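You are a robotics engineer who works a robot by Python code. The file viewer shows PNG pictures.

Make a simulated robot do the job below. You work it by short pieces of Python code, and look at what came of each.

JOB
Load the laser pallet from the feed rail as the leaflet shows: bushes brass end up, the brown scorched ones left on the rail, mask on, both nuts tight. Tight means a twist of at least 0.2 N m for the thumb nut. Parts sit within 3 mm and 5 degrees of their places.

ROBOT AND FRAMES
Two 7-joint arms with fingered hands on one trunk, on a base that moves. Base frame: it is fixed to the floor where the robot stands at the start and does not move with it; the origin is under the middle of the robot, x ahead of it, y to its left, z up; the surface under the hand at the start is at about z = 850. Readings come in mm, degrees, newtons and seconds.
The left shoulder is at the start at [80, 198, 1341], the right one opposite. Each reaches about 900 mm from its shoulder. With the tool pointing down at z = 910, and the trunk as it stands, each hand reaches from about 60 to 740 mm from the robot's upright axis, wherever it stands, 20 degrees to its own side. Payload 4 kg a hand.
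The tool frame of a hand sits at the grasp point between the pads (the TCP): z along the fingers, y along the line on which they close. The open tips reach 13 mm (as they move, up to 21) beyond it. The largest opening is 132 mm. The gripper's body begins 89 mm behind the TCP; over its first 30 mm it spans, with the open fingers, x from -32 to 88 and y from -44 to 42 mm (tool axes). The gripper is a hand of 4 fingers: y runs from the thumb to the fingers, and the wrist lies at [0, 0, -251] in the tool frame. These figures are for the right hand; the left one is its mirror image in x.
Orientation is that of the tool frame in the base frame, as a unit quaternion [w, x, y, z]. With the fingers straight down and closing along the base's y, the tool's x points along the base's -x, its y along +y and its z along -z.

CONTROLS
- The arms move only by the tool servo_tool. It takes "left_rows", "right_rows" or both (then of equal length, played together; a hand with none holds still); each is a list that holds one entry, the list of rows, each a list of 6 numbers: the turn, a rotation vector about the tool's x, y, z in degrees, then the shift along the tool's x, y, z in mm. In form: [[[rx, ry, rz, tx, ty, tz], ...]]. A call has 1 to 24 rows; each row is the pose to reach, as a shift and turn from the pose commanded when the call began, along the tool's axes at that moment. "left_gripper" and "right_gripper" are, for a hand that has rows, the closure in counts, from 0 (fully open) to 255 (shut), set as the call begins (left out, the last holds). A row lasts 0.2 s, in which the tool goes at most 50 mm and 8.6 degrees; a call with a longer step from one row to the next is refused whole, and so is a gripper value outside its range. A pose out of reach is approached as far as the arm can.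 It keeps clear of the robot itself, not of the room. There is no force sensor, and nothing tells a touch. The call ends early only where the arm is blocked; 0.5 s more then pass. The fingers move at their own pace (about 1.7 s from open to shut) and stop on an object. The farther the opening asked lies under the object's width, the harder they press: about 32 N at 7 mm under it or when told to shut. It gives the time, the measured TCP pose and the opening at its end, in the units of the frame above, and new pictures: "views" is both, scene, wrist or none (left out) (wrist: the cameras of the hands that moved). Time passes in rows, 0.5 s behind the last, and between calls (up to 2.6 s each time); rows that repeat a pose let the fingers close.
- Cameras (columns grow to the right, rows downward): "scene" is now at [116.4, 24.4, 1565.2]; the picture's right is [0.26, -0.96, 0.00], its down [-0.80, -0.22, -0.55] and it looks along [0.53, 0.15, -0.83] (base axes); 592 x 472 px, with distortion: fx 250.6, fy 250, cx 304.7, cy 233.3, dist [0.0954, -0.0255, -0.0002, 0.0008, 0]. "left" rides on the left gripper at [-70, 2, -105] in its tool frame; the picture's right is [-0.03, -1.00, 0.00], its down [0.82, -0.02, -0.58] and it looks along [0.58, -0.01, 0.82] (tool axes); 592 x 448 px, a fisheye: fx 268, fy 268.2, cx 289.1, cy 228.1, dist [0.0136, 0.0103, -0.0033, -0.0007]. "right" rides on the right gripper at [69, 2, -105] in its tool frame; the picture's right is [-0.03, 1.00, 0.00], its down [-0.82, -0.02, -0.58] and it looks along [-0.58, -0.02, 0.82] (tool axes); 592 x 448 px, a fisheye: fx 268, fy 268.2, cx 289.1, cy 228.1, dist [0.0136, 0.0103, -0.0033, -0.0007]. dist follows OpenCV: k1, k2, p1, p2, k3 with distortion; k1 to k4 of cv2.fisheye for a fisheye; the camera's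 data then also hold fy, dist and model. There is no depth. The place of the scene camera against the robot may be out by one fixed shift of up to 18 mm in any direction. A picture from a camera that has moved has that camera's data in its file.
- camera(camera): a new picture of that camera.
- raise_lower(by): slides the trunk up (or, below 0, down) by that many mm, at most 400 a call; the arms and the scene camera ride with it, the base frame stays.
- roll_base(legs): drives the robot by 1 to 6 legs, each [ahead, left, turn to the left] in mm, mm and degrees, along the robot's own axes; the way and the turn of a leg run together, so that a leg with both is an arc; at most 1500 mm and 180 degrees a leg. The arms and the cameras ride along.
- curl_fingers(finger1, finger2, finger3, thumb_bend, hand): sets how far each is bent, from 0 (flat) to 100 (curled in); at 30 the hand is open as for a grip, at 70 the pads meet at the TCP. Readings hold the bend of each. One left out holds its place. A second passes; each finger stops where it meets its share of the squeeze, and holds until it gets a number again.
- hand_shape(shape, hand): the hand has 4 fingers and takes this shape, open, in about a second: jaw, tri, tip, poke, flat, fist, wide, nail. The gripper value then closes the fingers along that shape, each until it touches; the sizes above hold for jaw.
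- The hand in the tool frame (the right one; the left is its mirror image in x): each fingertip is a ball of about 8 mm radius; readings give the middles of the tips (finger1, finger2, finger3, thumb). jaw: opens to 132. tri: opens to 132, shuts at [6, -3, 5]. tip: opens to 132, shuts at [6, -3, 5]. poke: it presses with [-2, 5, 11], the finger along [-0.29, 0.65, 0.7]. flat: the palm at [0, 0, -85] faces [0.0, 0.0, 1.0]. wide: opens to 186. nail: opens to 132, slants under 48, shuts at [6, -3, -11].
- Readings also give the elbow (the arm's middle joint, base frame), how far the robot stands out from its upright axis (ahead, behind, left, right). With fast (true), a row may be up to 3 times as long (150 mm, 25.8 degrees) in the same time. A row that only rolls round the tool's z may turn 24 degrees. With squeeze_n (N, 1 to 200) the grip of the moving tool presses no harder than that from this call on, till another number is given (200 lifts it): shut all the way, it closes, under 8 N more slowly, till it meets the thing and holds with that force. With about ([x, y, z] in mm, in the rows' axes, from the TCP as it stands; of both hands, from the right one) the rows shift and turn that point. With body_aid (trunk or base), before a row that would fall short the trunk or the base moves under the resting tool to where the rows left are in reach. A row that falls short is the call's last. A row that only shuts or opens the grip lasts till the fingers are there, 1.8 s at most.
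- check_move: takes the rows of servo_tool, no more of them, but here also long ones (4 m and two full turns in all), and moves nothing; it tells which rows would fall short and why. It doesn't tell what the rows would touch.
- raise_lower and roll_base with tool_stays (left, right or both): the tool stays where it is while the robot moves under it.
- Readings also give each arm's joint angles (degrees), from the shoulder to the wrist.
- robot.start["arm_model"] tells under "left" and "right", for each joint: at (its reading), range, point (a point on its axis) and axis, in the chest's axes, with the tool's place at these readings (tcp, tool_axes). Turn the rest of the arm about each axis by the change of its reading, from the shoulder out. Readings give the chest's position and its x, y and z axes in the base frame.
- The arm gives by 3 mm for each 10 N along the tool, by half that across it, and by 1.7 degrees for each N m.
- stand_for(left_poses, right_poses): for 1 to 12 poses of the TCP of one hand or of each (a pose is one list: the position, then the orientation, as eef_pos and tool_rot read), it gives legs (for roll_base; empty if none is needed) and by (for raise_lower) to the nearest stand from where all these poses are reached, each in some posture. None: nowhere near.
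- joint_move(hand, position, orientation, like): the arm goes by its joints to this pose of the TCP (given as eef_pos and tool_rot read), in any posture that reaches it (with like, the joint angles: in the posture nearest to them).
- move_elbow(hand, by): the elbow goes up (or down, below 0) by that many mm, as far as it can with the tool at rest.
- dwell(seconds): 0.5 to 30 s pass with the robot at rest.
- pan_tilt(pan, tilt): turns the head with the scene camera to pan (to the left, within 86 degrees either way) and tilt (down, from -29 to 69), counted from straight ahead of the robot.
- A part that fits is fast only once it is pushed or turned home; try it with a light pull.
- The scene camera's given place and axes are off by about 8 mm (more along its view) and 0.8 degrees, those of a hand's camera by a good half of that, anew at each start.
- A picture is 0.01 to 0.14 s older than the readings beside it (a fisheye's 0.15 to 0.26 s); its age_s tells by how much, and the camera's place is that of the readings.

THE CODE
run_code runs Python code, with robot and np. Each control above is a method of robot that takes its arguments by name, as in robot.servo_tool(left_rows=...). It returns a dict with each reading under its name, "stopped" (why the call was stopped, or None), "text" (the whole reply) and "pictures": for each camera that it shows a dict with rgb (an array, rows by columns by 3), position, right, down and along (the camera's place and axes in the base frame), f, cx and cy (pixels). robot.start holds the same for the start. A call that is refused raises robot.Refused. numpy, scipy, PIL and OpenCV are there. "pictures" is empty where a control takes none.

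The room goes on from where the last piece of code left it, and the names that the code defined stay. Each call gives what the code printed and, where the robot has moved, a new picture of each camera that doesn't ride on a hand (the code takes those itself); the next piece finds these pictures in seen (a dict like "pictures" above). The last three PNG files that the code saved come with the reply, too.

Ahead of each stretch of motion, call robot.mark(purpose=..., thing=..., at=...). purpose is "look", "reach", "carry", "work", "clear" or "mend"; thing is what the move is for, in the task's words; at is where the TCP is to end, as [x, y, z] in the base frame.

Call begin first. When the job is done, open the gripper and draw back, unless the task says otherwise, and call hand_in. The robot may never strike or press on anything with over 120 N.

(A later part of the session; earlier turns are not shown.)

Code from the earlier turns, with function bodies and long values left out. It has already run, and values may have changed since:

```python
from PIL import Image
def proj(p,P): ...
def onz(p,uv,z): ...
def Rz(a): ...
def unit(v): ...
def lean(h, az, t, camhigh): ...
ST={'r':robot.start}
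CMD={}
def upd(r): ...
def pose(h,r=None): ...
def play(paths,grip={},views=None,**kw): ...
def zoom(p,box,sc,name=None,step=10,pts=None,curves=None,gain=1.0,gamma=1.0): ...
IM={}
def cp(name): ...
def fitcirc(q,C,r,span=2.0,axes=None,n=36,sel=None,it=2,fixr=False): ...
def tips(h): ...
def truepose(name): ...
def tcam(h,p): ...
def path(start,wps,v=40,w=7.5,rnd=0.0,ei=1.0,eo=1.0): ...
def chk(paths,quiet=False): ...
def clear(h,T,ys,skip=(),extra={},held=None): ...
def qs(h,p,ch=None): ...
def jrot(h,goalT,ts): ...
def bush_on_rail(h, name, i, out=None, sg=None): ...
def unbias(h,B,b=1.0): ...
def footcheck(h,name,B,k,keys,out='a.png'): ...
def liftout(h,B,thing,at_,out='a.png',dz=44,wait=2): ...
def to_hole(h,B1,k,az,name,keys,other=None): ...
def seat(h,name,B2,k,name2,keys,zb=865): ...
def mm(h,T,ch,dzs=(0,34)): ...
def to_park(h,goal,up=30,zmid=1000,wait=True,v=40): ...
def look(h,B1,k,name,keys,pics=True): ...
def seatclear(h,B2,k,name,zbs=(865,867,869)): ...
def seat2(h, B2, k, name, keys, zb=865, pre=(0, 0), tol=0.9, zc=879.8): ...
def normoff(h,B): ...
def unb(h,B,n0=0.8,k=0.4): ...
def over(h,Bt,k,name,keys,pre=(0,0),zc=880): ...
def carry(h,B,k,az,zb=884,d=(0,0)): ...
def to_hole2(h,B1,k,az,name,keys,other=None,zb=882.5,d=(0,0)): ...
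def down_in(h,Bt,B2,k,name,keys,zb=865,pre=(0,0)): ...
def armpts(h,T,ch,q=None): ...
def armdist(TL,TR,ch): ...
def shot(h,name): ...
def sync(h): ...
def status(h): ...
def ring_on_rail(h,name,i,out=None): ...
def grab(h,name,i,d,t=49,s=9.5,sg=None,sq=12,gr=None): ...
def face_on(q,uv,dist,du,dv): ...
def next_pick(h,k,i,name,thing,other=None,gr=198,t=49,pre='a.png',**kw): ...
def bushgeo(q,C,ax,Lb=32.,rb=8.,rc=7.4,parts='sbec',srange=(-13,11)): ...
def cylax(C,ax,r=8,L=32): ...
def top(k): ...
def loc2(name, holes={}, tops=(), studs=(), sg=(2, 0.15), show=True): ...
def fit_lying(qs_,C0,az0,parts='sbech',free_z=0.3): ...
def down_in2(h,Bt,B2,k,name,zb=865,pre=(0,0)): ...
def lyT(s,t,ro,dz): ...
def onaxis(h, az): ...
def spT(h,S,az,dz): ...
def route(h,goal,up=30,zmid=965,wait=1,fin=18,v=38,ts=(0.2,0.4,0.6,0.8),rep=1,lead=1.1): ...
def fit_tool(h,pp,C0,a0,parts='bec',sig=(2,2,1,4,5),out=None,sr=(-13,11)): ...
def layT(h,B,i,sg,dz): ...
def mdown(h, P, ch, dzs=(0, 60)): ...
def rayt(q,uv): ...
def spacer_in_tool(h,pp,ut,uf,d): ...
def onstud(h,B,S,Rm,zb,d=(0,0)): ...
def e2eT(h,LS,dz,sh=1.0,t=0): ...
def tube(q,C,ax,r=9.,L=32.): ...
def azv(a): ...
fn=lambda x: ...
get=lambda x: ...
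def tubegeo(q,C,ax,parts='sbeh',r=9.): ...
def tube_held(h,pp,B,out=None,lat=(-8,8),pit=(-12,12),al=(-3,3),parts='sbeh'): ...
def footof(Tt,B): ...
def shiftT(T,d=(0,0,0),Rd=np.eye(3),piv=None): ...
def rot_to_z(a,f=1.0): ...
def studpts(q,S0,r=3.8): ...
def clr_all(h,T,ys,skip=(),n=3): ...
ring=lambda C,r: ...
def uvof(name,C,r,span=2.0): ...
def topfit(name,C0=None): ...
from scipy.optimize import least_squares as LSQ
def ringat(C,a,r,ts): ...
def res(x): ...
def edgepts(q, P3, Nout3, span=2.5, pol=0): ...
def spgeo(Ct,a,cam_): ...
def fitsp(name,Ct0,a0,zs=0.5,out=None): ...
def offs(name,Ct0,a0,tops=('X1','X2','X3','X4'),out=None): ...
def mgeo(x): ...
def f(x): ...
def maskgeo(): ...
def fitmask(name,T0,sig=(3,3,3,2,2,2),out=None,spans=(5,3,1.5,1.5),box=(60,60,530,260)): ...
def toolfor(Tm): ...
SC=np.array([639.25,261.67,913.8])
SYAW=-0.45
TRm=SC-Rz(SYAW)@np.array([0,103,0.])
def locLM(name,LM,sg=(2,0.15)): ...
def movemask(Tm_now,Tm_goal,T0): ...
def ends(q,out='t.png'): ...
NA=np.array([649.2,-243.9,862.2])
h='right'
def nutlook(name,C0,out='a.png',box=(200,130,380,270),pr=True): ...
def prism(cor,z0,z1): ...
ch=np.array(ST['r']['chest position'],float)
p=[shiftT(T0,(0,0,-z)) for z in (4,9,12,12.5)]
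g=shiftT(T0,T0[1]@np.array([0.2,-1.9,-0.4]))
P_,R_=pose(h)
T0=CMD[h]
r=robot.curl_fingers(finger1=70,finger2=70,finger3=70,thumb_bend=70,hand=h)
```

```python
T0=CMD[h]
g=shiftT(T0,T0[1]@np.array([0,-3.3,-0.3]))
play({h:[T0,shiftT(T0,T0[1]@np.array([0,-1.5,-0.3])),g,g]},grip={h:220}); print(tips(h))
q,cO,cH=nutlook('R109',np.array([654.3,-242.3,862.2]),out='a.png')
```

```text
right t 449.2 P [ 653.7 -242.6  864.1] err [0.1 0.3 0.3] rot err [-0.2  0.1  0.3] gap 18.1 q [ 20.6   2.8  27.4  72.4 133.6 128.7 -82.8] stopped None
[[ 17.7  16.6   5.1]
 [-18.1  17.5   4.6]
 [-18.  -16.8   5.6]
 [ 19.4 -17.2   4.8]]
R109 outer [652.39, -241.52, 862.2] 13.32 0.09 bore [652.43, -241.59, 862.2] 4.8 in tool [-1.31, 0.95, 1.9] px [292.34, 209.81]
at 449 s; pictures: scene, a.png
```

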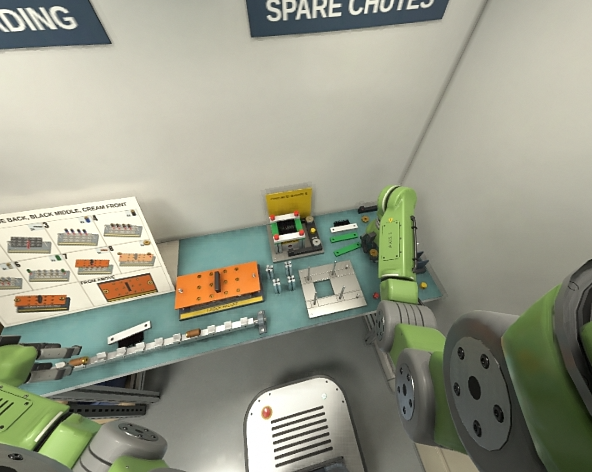

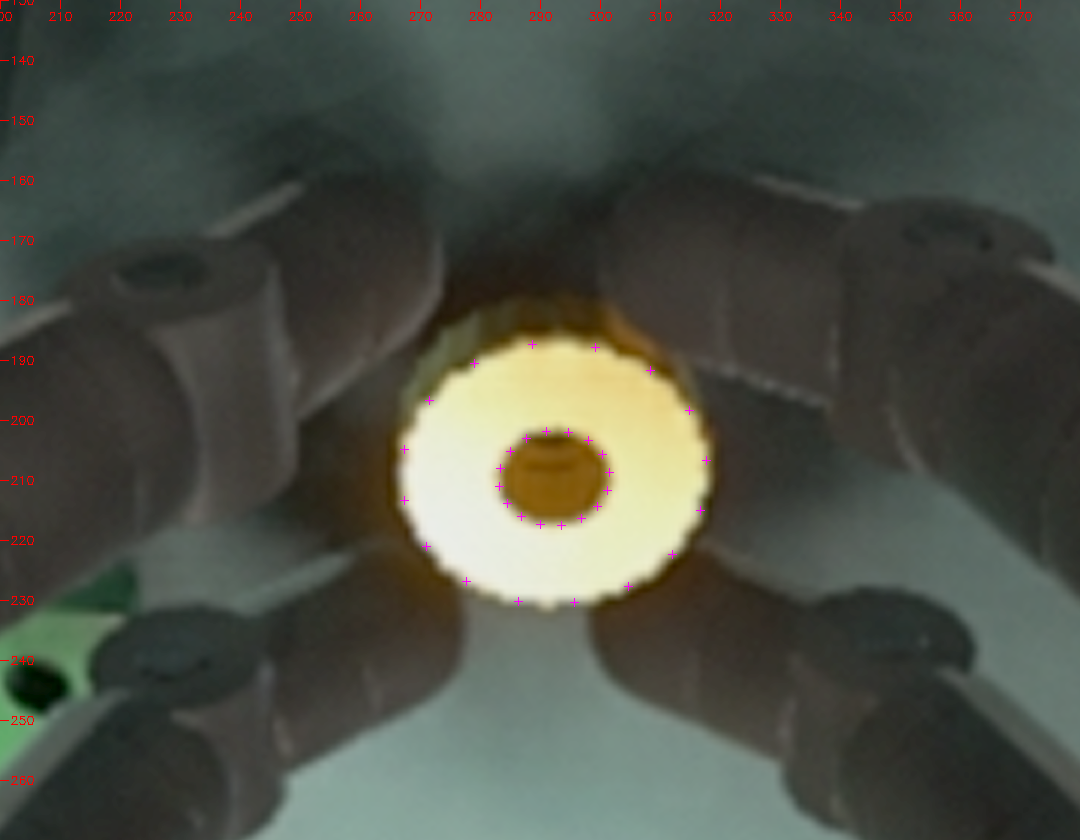

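```python
robot.mark(purpose='carry',thing='first brass thumb nut',at=[638,159,928])
r=robot.curl_fingers(finger1=70,finger2=70,finger3=70,thumb_bend=70,hand=h); upd(r); status(h); print(tips(h),r['right_bend'])
nutlook('R110',cH[0],out='a.png')
g=CMD[h]
play({h:[shiftT(g,(0,0,z)) for z in (2,5,8,9,9,9)]}); print(tips(h))
P_,R_=pose(h)
nutlook('R111',P_+R_@np.array([0,0,2.0]),out='b.png');
```

```text
right t 450.4 P [ 653.6 -242.7  864.2] err [-0.   0.2  0.4] rot err [-0.2  0.1  0.3] gap 1.3 q [ 20.6   2.8  27.4  72.4 133.7 128.7 -82.8] stopped None
[[ 18.4   8.3   5.9]
 [-18.7   7.8   4.8]
 [-18.   -9.4   4.8]
 [ 18.6  -7.8   5.2]] [70.0, 70.0, 69.0, 70.0]
R110 outer [654.19, -241.76, 862.2] 13.29 0.17 bore [654.14, -241.78, 862.2] 4.87 in tool [-0.75, -0.77, 2.0] px [289.03, 208.91]
right t 451.7 P [ 653.7 -242.8  871.8] err [ 0.1  0.1 -1. ] rot err [-0.2  0.1  0.3] gap 1.3 q [ 20.6   2.3  28.7  72.8 132.4 130.6 -84.1] stopped None
[[ 18.4   8.3   5.9]
 [-18.7   7.8   4.8]
 [-18.8  -7.9   4.8]
 [ 18.6  -7.8   5.2]]
R111 outer [654.41, -245.27, 869.8] 11.39 0.4 bore [655.28, -246.04, 869.8] 4.58 in tool [3.53, -0.67, 2.01] px [287.93, 201.38]
at 452 s; pictures: scene, a.png, b.png
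```

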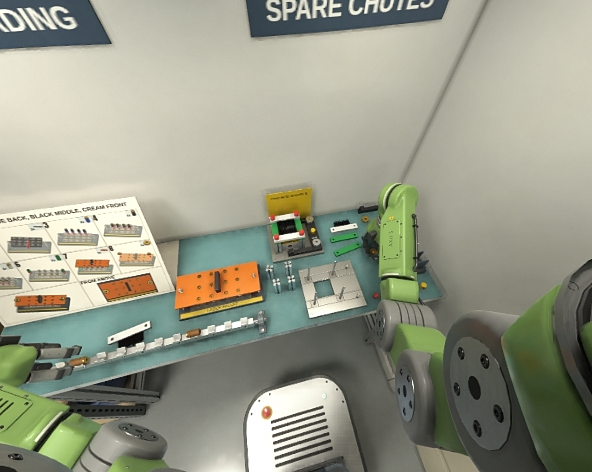

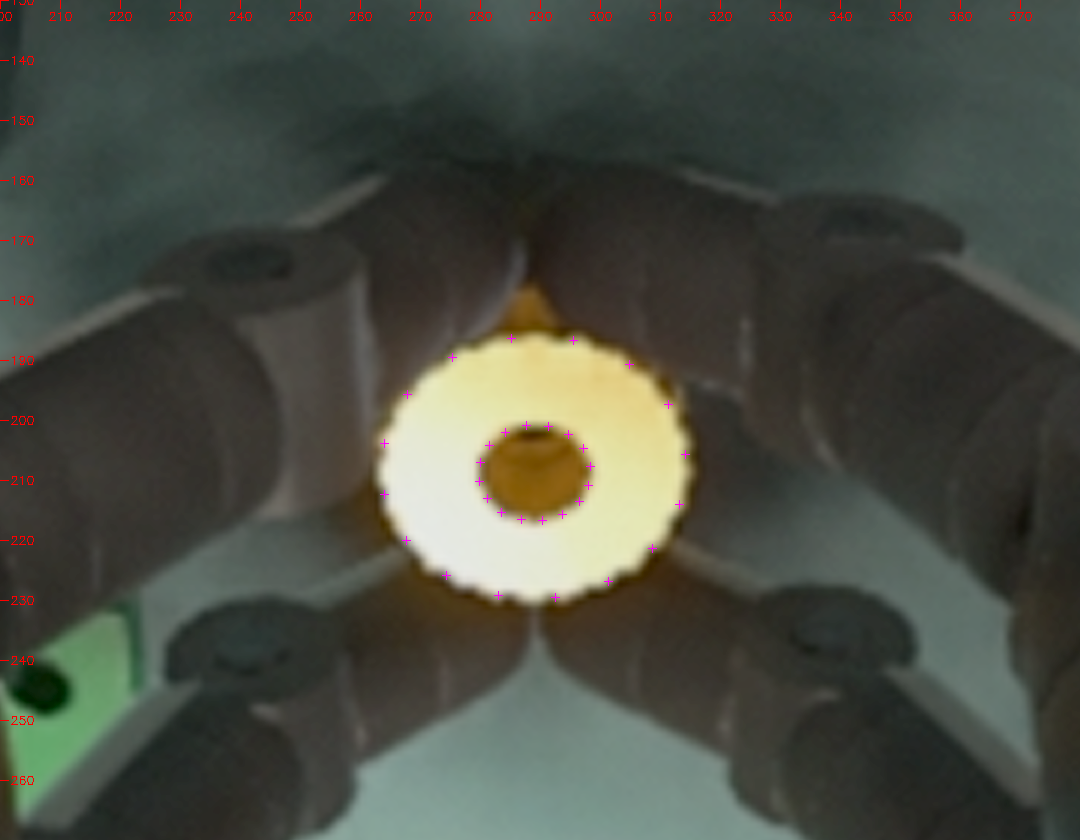

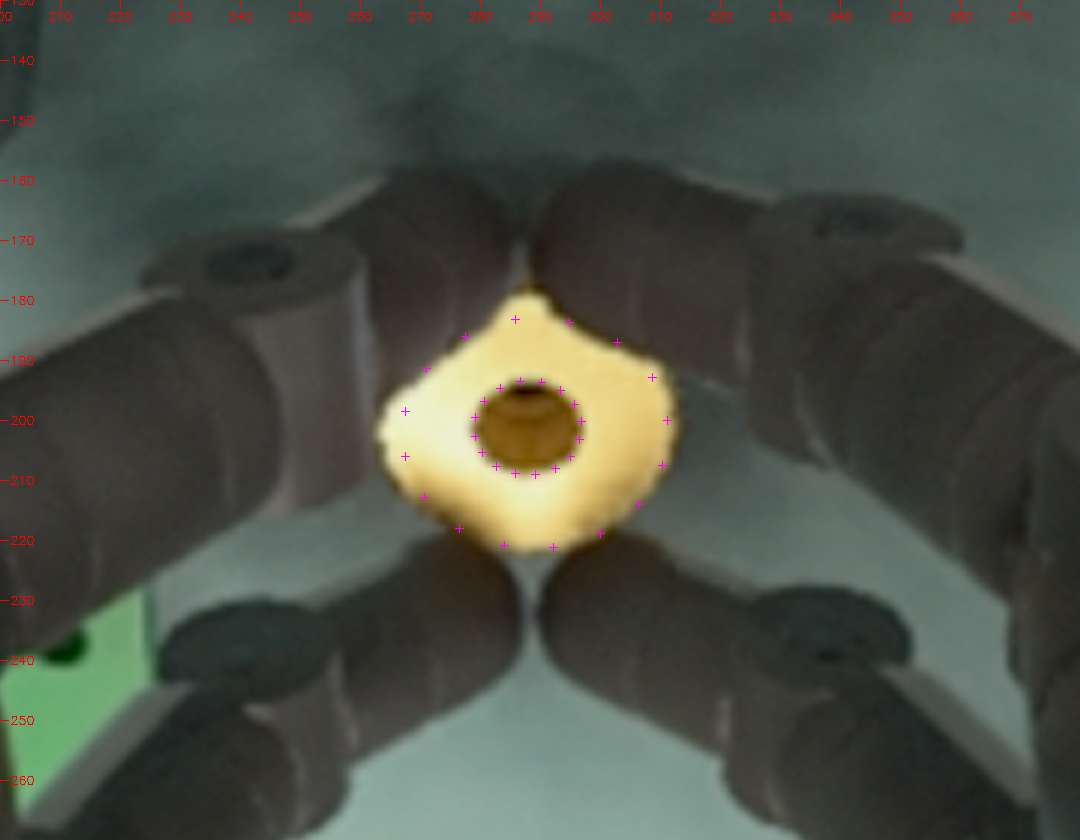

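```python
robot.mark(purpose='mend',thing='first brass thumb nut',at=[654,-242,862])
T0=CMD[h]
g=shiftT(T0,(0.4,0.5,861.2-T0[0][2]))
play({h:[T0,shiftT(T0,(0.2,0.3,-3)),shiftT(T0,(0.4,0.5,-8)),g,g,g]},grip={h:218}); print(tips(h))
q,cO,cH=nutlook('R112',np.array([654.2,-241.8,862.2]),out='a.png')
P_,R_=pose(h); print((P_+tips(h)@R_.T).round(1))
```

```text
right t 453.5 P [ 652.8 -242.7  864.4] err [-1.2 -0.3  3.2] rot err [-0.3  0.1  0.3] gap 19.3 q [ 20.6   2.8  27.2  72.3 133.9 128.2 -82.4] stopped None
[[ 18.4  17.8   5. ]
 [-18.1  18.    5.4]
 [-18.  -16.6   4.9]
 [ 19.9 -16.8   4.5]]
R112 outer [653.68, -242.8, 862.2] 13.23 0.1 bore [653.66, -242.82, 862.2] 4.77 in tool [0.33, -0.81, 2.2] px [287.12, 209.74]
[[ 640.5 -265.2  859.6]
 [ 630.7 -230.   859. ]
 [ 664.1 -221.   859.3]
 [ 674.2 -257.5  859.9]]
at 454 s; pictures: scene, a.png
```

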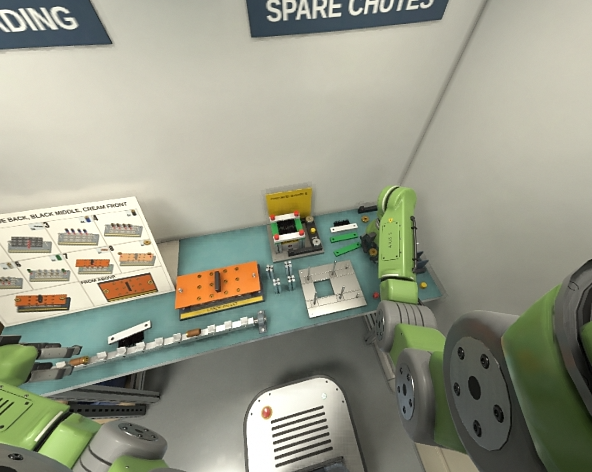

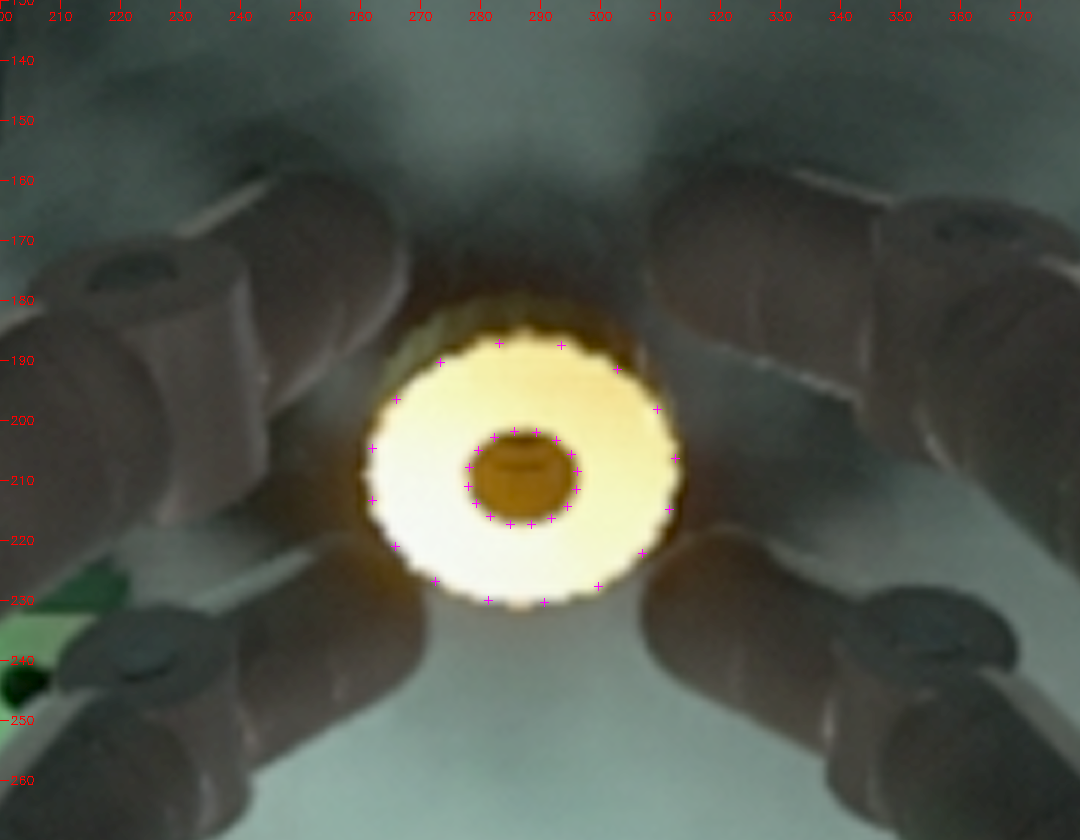

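```python
robot.mark(purpose='carry',thing='first brass thumb nut',at=[638,159,928])
g=shiftT(CMD[h],(0.3,0,2.3)); play({h:[g]})
r=robot.curl_fingers(finger1=72,finger2=72,finger3=72,thumb_bend=72,hand=h); upd(r); status(h); print(tips(h),r['right_bend'])
nutlook('R113',cH[0],out='a.png')
play({h:[shiftT(g,(0,0,z)) for z in (2,5,8,9,9,9)]}); print(tips(h))
P_,R_=pose(h)
nutlook('R114',P_+R_@np.array([0,0,2.0]),out='b.png');
```

```text
right t 454.0 P [ 653.  -242.6  864.6] err [-1.3 -0.2  1.1] rot err [-0.3  0.2  0.3] gap 19.6 q [ 20.6   2.8  27.4  72.3 133.6 128.5 -82.6] stopped None
right t 455.9 P [ 653.7 -241.2  864.2] err [-0.6  1.2  0.7] rot err [-0.2  0.1  0.3] gap 0.2 q [ 20.5   2.7  27.3  72.4 133.9 128.4 -82.5] stopped None
[[ 17.7   8.2   3.9]
 [-18.1   5.8   2.9]
 [-18.1  -8.    5.3]
 [ 19.4  -5.7   3.2]] [70.0, 71.0, 70.0, 71.0]
R113 outer [653.96, -241.13, 862.2] 13.12 0.17 bore [654.15, -241.34, 862.2] 4.84 in tool [0.25, -0.41, 2.0] px [287.64, 210.44]
right t 457.5 P [ 654.3 -243.3  871.2] err [-0.  -0.9 -1.3] rot err [-0.2  0.1  0.3] gap 0.2 q [ 20.6   2.4  28.4  72.6 132.8 130.  -83.6] stopped None
[[ 17.7   8.2   5.5]
 [-18.3   5.7   3.5]
 [-18.1  -7.4   5.2]
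 [ 19.5  -4.8   4.2]]
R114 outer [653.39, -243.19, 869.2] 13.23 0.15 bore [653.42, -243.39, 869.2] 4.82 in tool [-0.16, 0.87, 2.0] px [288.61, 209.7]
at 458 s; pictures: scene, a.png, b.png
```

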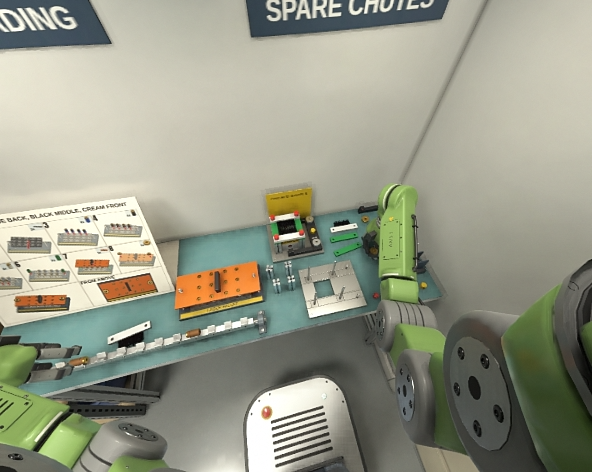

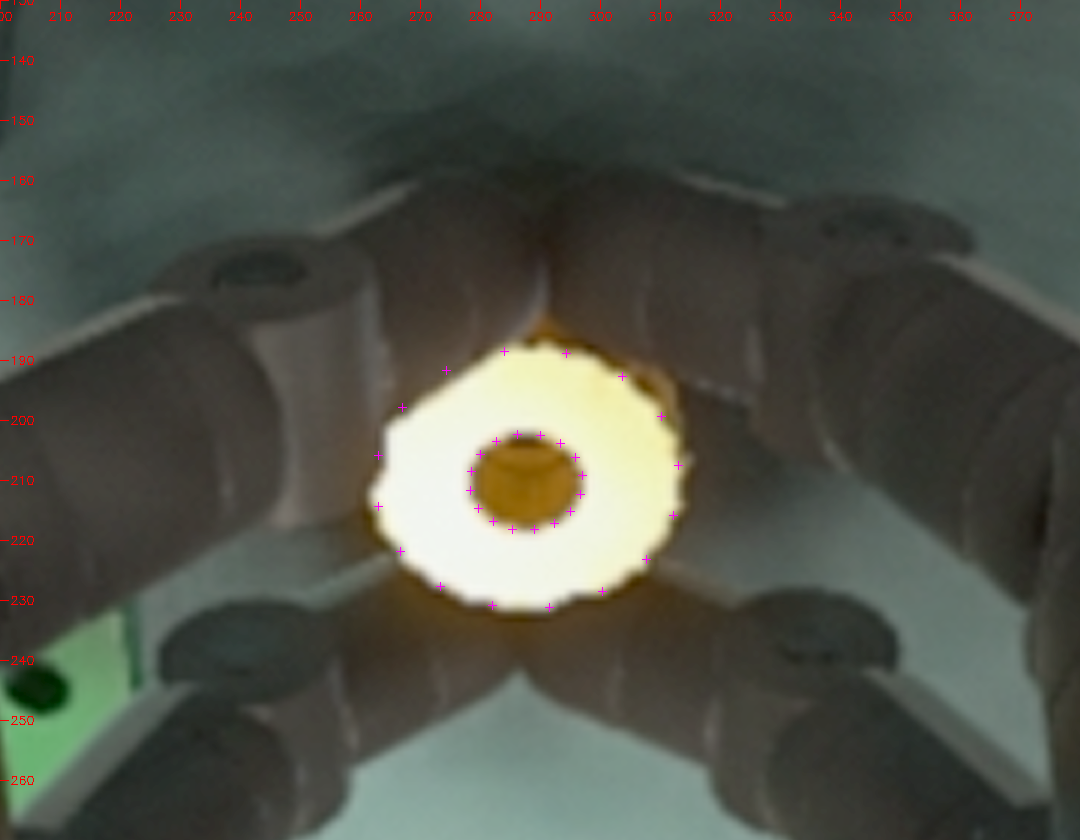

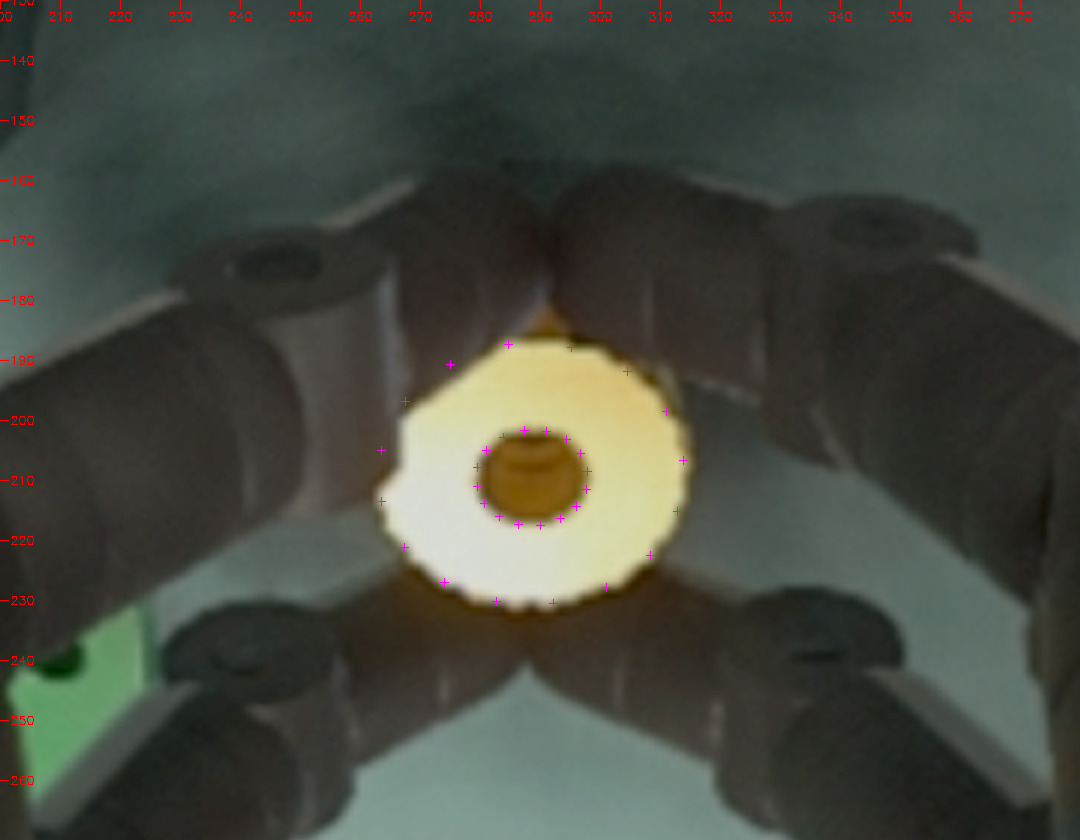

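```python
def nutgeo(Ct,a):
    e=unit(np.array([1.,0,0])-a*a[0]); f=np.cross(a,e)
    def rg(C,r,deg):
        d=np.radians(deg); n=np.outer(np.cos(d),e)+np.outer(np.sin(d),f); return C+r*n,n
    parts=[rg(Ct,13.25,np.arange(0,360,6)),rg(Ct,4.8,np.arange(0,360,12))]
    return np.vstack([p_[0] for p_ in parts]),np.vstack([p_[1] for p_ in parts])
def fitnut(name,x0=(0,0,2.0,0,0),out=None,zs=1.0,ts=0.2,pr=True):
    q=tcam('right',IM[name]['p']); x=np.array(x0,float); x0=x.copy()
    W_=lambda x:(x[:3],unit(np.array([x[3],x[4],-1.])))
    for span in (3,1.5,1.2):
        G3,N3=nutgeo(*W_(x)); E,un,st=edgepts(q,G3,N3,span)
        f=lambda x:np.r_[((proj(q,nutgeo(*W_(x))[0])-E)*un).sum(1)/0.25,(x[2]-x0[2])/zs,(x[3:]-x0[3:])/ts]
        s=LSQ(f,x,loss='cauchy',f_scale=1.0,x_scale=[1,1,1,.03,.03]); x=s.x
    if pr: print(name,'nut top in tool',x[:3].round(2).tolist(),'tilt deg',np.degrees(x[3:]).round(1).tolist(),'med',(np.median(np.abs(s.fun))*0.25).round(2))
    if out: zoom(q,(245,165,335,250),10,out,gamma=0.8,pts=proj(q,nutgeo(*W_(x))[0]))
    return x
r=robot.dwell(seconds=1.0); upd(r); shot(h,'R115'); print(tips(h))
for n in ('R102','R103','R112','R113','R114','R115'): xN=fitnut(n,(0,0.3,2,0,0))
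fitnut('R115',xN,out='a.png');
print(np.abs(IM['R114']['p']['rgb'][180:235,260:320].astype(float)-IM['R115']['p']['rgb'][180:235,260:320]).mean())
```

```text
[[ 17.7   8.2   5.5]
 [-18.3   5.7   3.5]
 [-18.1  -7.4   5.2]
 [ 19.5  -4.8   4.2]]
R102 nut top in tool [0.23, 1.22, 1.59] tilt deg [-0.1, 0.0] med 0.16
R103 nut top in tool [-0.49, 0.75, 1.37] tilt deg [-0.4, 0.2] med 0.16
R112 nut top in tool [-0.71, -0.54, 1.86] tilt deg [0.4, 0.1] med 0.12
R113 nut top in tool [-1.94, -0.16, 2.77] tilt deg [0.4, 1.8] med 0.27
R114 nut top in tool [-1.05, 0.3, 2.23] tilt deg [0.2, 1.6] med 0.21
R115 nut top in tool [-0.99, 0.3, 2.12] tilt deg [0.1, 1.7] med 0.22
R115 nut top in tool [-1.08, 0.31, 2.26] tilt deg [0.2, 1.6] med 0.23
14.91131313131313
at 459 s; pictures: scene, a.png
```

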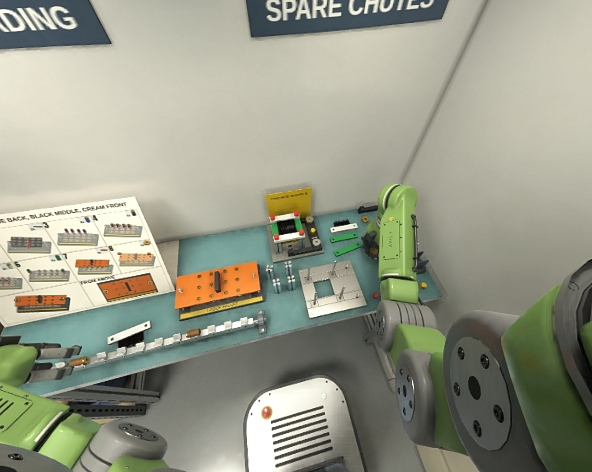

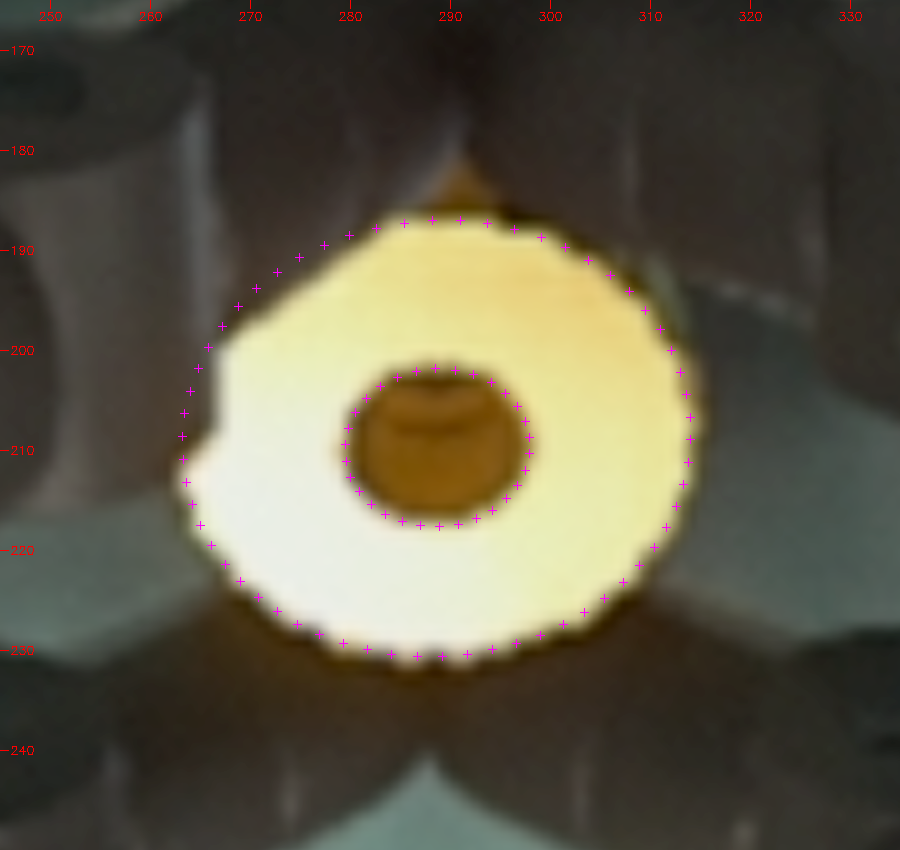

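```python
T0=CMD[h]
V=lambda az:lean('right',az,0,False)
AZ0=52
S1=np.array([TRm[0],TRm[1],937.])+32*azv(AZ0+180)
wp=[(T0[0]+[0,2,35],V(289)),(np.array([640.,-200,975]),V(305)),(np.array([615.,-90,990]),V(330)),(np.array([610.,30,985]),V(5)),(S1+[-4,-22,18],V(40)),(S1,V(AZ0))]
p=path(T0,wp,v=38,w=8.2,rnd=1.0,ei=1.5,eo=2.0); p+=[p[-1]]*2
print([(clear(h,T,(7,)*4)[:2]) for T in p]); chk({h:p}); qs(h,p,ch); print(len(p),azv(AZ0))
```

```text
[(23.0, 'table'), (37.3, 'rack'), (64.2, 'rack'), (75.2, 'sample'), (62.8, 'rods'), (42.7, 'rods'), (40.1, 'rods'), (42.7, 'rods'), (44.7, 'rods'), (40.9, 'rods'), (40.9, 'rods'), (46.8, 'rods'), (50.3, 'rods'), (44.1, 'extr'), (37.8, 'extr'), (30.1, 'extr'), (20.5, 'extr'), (15.8, 'tR'), (14.6, 'tR'), (14.6, 'tR'), (14.6, 'tR')]
21 rows: every row is in reach
margins [30, 30, 25, 20, 17, 16, 13, 12, 13, 14, 15, 17, 17, 19, 22, 21, 18, 17, 17, 17, 17] q5 [133, 125, 120, 120, 120, 129, 136] q7 [-84, -105, -119, -129, -143, -150, -154]
21 [0.6 0.8 0. ]
at 459 s; pictures: scene
```

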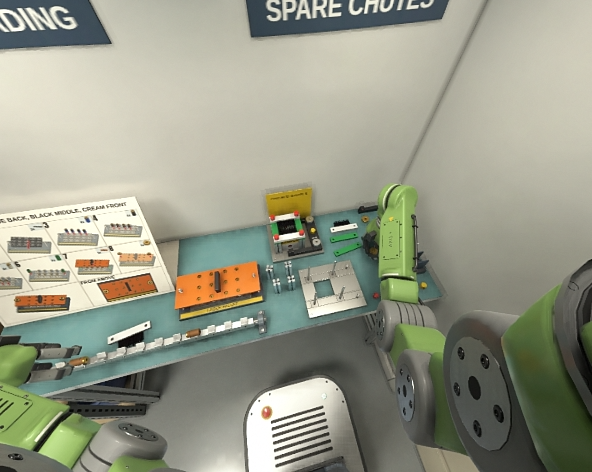

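```python
play({h:p})
shot(h,'R116'); q=cp('R116'); print(tips(h), ST['r']["right joints allow a turn about the tool's z of"])
Image.fromarray(q['rgb']).resize((1184,896),Image.BICUBIC).save('a.png')
xN=fitnut('R116',xN,out='b.png')
```

```text
right t 463.4 P [617.7 135.5 935. ] err [-1.  2. -2.] rot err [-0.4  0.1  0.2] gap 0.2 q [ -32.2   -9.9   59.6   57.   128.7  135.9 -161.7] stopped None
[[ 17.7   8.2   5.5]
 [-18.3   5.7   3.5]
 [-18.1  -7.4   5.2]
 [ 19.5  -4.8   4.2]] [350.0, -20.0]
R116 nut top in tool [0.4, 0.43, 0.48] tilt deg [-1.2, 3.5] med 0.38
at 463 s; pictures: scene, a.png, b.png
```

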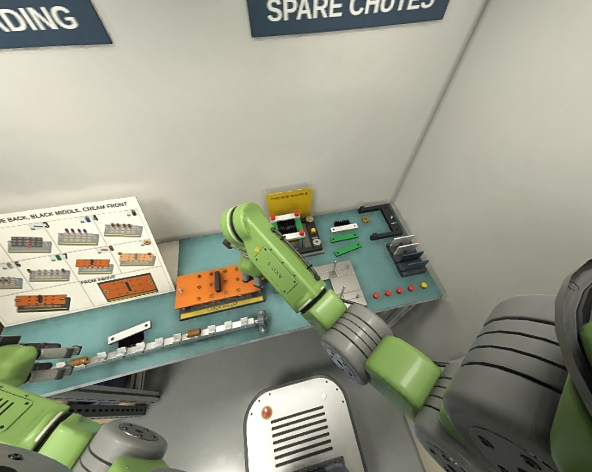

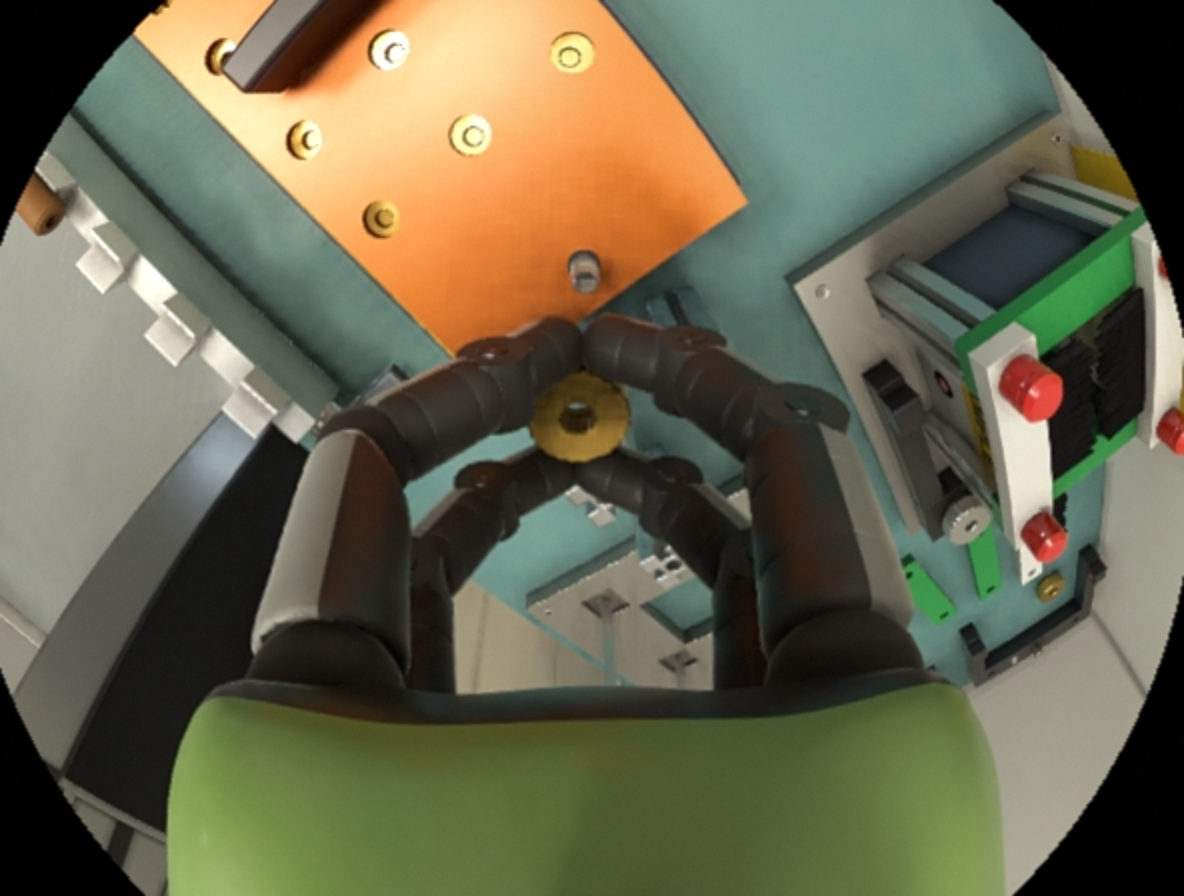

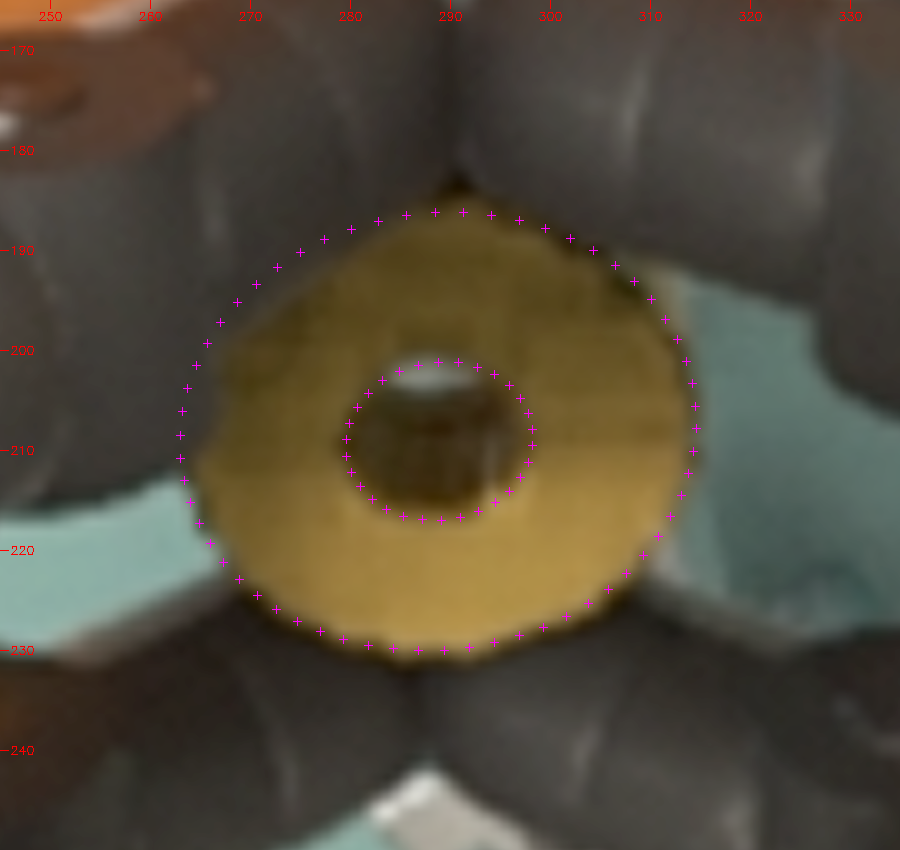

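```python
MASK0=(np.array([SC[0],SC[1],899.0]),Rz(SYAW))
TMw=fitmask('R116',MASK0,sig=(3,3,2,0.2,0.2,0.5),out='a.png',box=(60,0,420,200),spans=(5,3,1.5,1.5))
def studtip(name,TMw,S,span=1.2,uv=None):
    q=cp(name); z=TMw[0][2]+14.8
    C0=np.array([S[0],S[1],z]) if uv is None else onz(q,uv,z)[0]
    c=fitcirc(q,C0,3.0,span=span,fixr=True); return c
q=cp('R116')
c=studtip('R116',TMw,TRm,uv=(292.5,139.8)); print(c,(TMw[1].T@(c[0]-TMw[0])).round(2).tolist())
zoom(q,(275,118,310,153),24,'b.png',gamma=0.8,pts=proj(q,np.vstack([ring(c[0],3.0),ring(TMw[0]+TMw[1]@[0,-103,0],4.5)])))
print(q['position'])
```

```text
R116 mask [640.03, 260.97, 900.07] rot [-0.08, 0.01, -0.25] n 51 med 0.2 edges [(19, -1.31), (21, -0.39), (23, 0.07)]
(array([638.7, 157.6, 914.9]), 3.0, 0.18062952136826338) [-0.88, -103.39, 14.65]
[ 661.6  192.7 1050.6]
at 463 s; pictures: a.png, b.png
```

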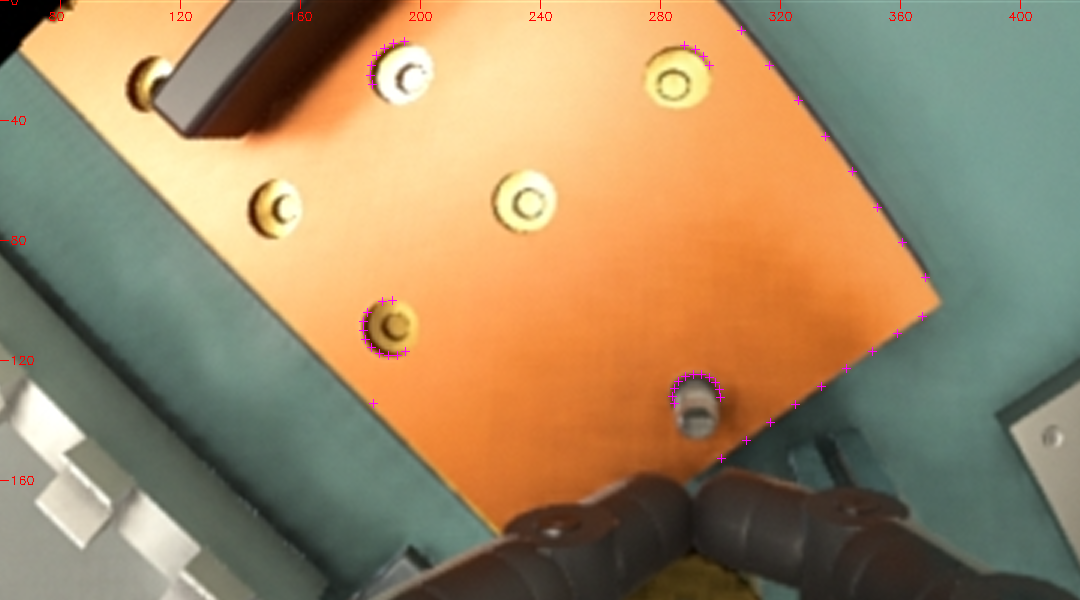

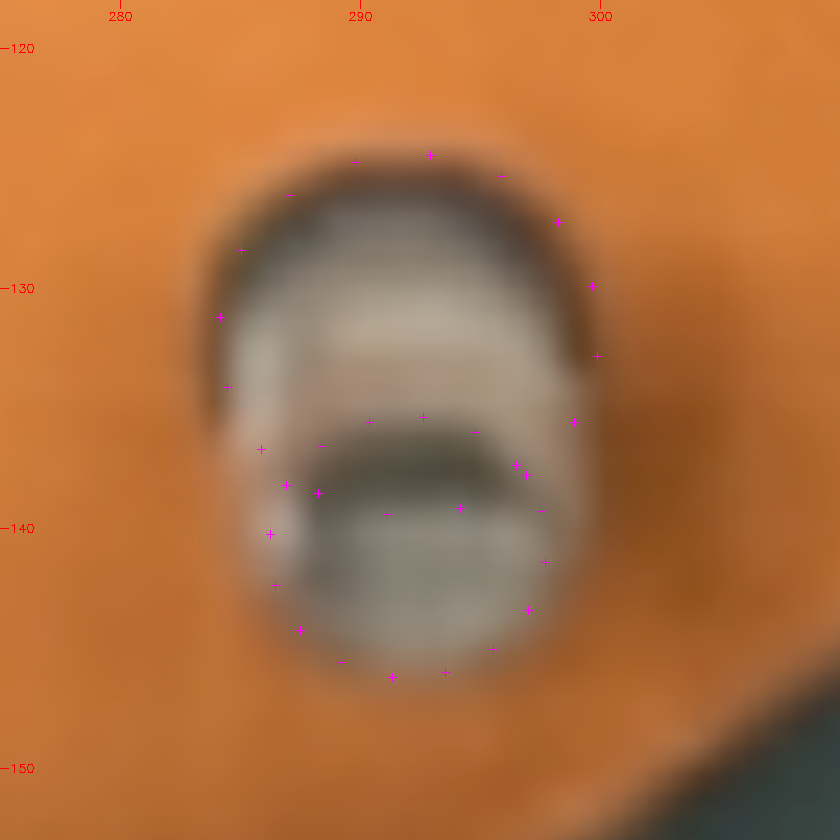

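```python
ZM=899.3
LMR=[]
for u in ((286,25.5),(235,66.5),(190,108.5),(194,24),(152,69)):
    c=fitcirc(q,onz(q,u,ZM)[0],5.5,span=1.2); print(c); LMR.append((c[0],c[1]))
TipR=onz(q,(292.3,141.0),ZM+14.8)[0]; print(TipR)
NB_in=np.array([-0.7,0.1,13.3])   # middle of the nut's underside in the tool
P_,R_=truepose('R116'); T0=CMD[h]
d=TipR+[0,0,4.0]-(P_+R_@NB_in); print(d, P_-T0[0])
g=shiftT(T0,d+0.5*(P_-T0[0]))
play({h:path(T0,[(g[0]+[-3,-4,1.5],g[1]),g],v=14,eo=2.0,rnd=0.5)+[g,g]})
shot(h,'R117'); Tt=locLM('R117',[LMR[i] for i in (0,1,3,4)]); q=cp('R117')
print('nut bottom minus tip',(Tt[0]+Tt[1]@NB_in-TipR).round(2).tolist(),'tool z',Tt[1][:,2].round(3).tolist())
zoom(q,(100,0,400,260),4,'a.png',step=20,pts=proj(q,np.vstack([ring(C,r) for C,r in LMR])))
```

```text
(array([674.3, 206.3, 899.3]), 5.375641556135225, 0.10874183529567491)
(array([639.9, 206.6, 899.3]), 5.433883062534337, 0.07138236842401482)
(array([604.5, 207.1, 899.3]), 5.680135643064861, 0.05538912352355321)
(array([640. , 240.1, 899.3]), 5.2738570817055335, 0.08793046837793236)
(array([604.9, 240.9, 899.3]), 5.7369067121667765, 0.07516485856439473)
[638.6 157.2 914.1]
[21.4 22.7 -3. ] [-1.1  1.7 -2.6]
right t 464.9 P [637.4 158.2 932.3] err [-2.2  1.1 -0.4] rot err [-0.4  0.1  0.2] gap 0.2 q [ -33.2   -1.8   54.5   52.3  130.8  132.9 -158.7] stopped None
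locLM R117 [-0.06, -1.66, -1.75, 0.02, 0.0, -0.01] [-0.1, 0.2, 1.4, -0.6, -0.2, 0.5, -0.2, -0.2] [0.21, 0.13, 0.1, 0.1]
nut bottom minus tip [-1.55, -1.78, 3.0] tool z [-0.0, -0.006, -1.0]
at 465 s; pictures: scene, a.png
```

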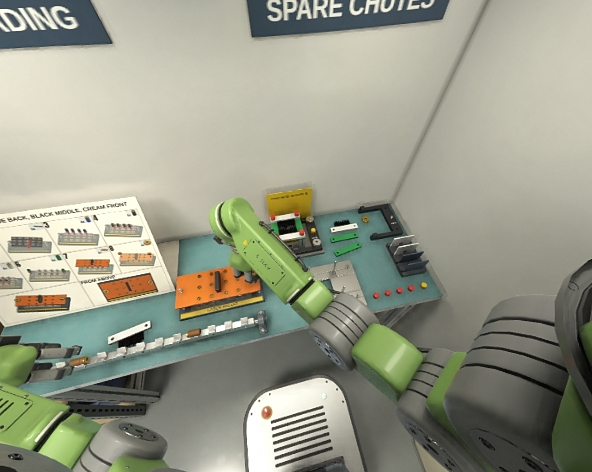

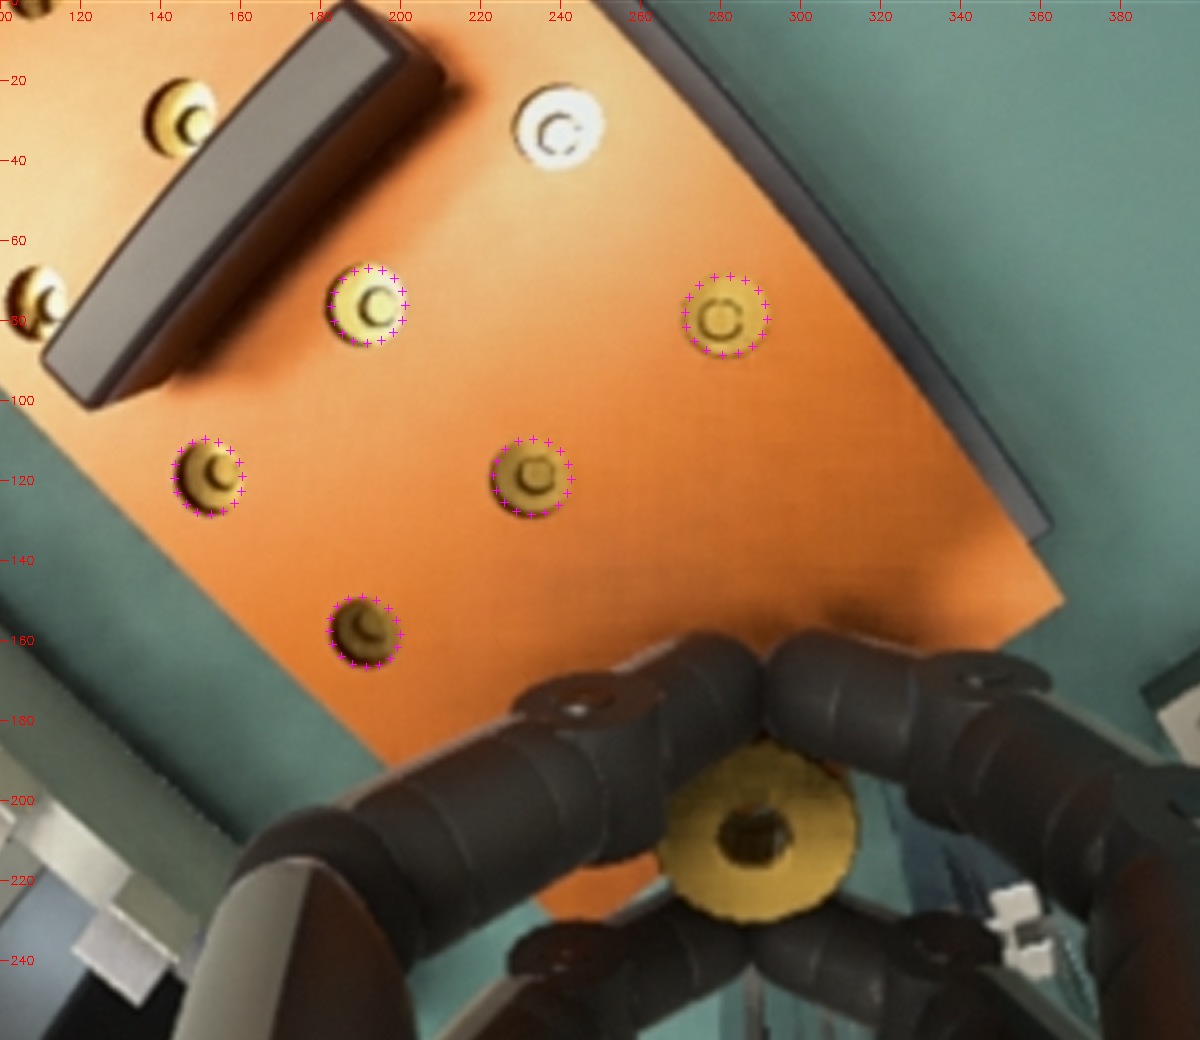

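```python
NB_in=np.array([-0.1,0.1,13.1])
T0=CMD[h]; g=shiftT(T0,(1.3,1.4,-0.8))
play({h:[g,g,g]})
shot(h,'R118'); Tt=locLM('R118',LMR); q=cp('R118')
print('nut bottom minus tip',(Tt[0]+Tt[1]@NB_in-TipR).round(2).tolist(),'tool z',Tt[1][:,2].round(3).tolist())
r=robot.camera(camera='scene'); sp=r['pictures']['scene']; zoom(sp,(225,255,285,315),14,'a.png',gamma=0.8)
```

```text
right t 465.6 P [638.8 158.9 929.8] err [-2.1  0.4 -2.1] rot err [-0.4  0.1  0.1] gap 0.2 q [ -33.2   -1.1   53.9   52.   131.1  132.5 -158.3] stopped None
locLM R118 [-1.69, -1.65, -1.64, -0.0, 0.04, 0.03] [-1.3, 0.2, 2.3, -0.3, 0.1, 0.4, 0.1, -0.1, -0.3, -0.1] [0.41, 0.1, 0.1, 0.1, 0.05]
nut bottom minus tip [-0.69, 0.04, 0.53] tool z [-0.001, -0.007, -1.0]
at 466 s; pictures: scene, a.png
```

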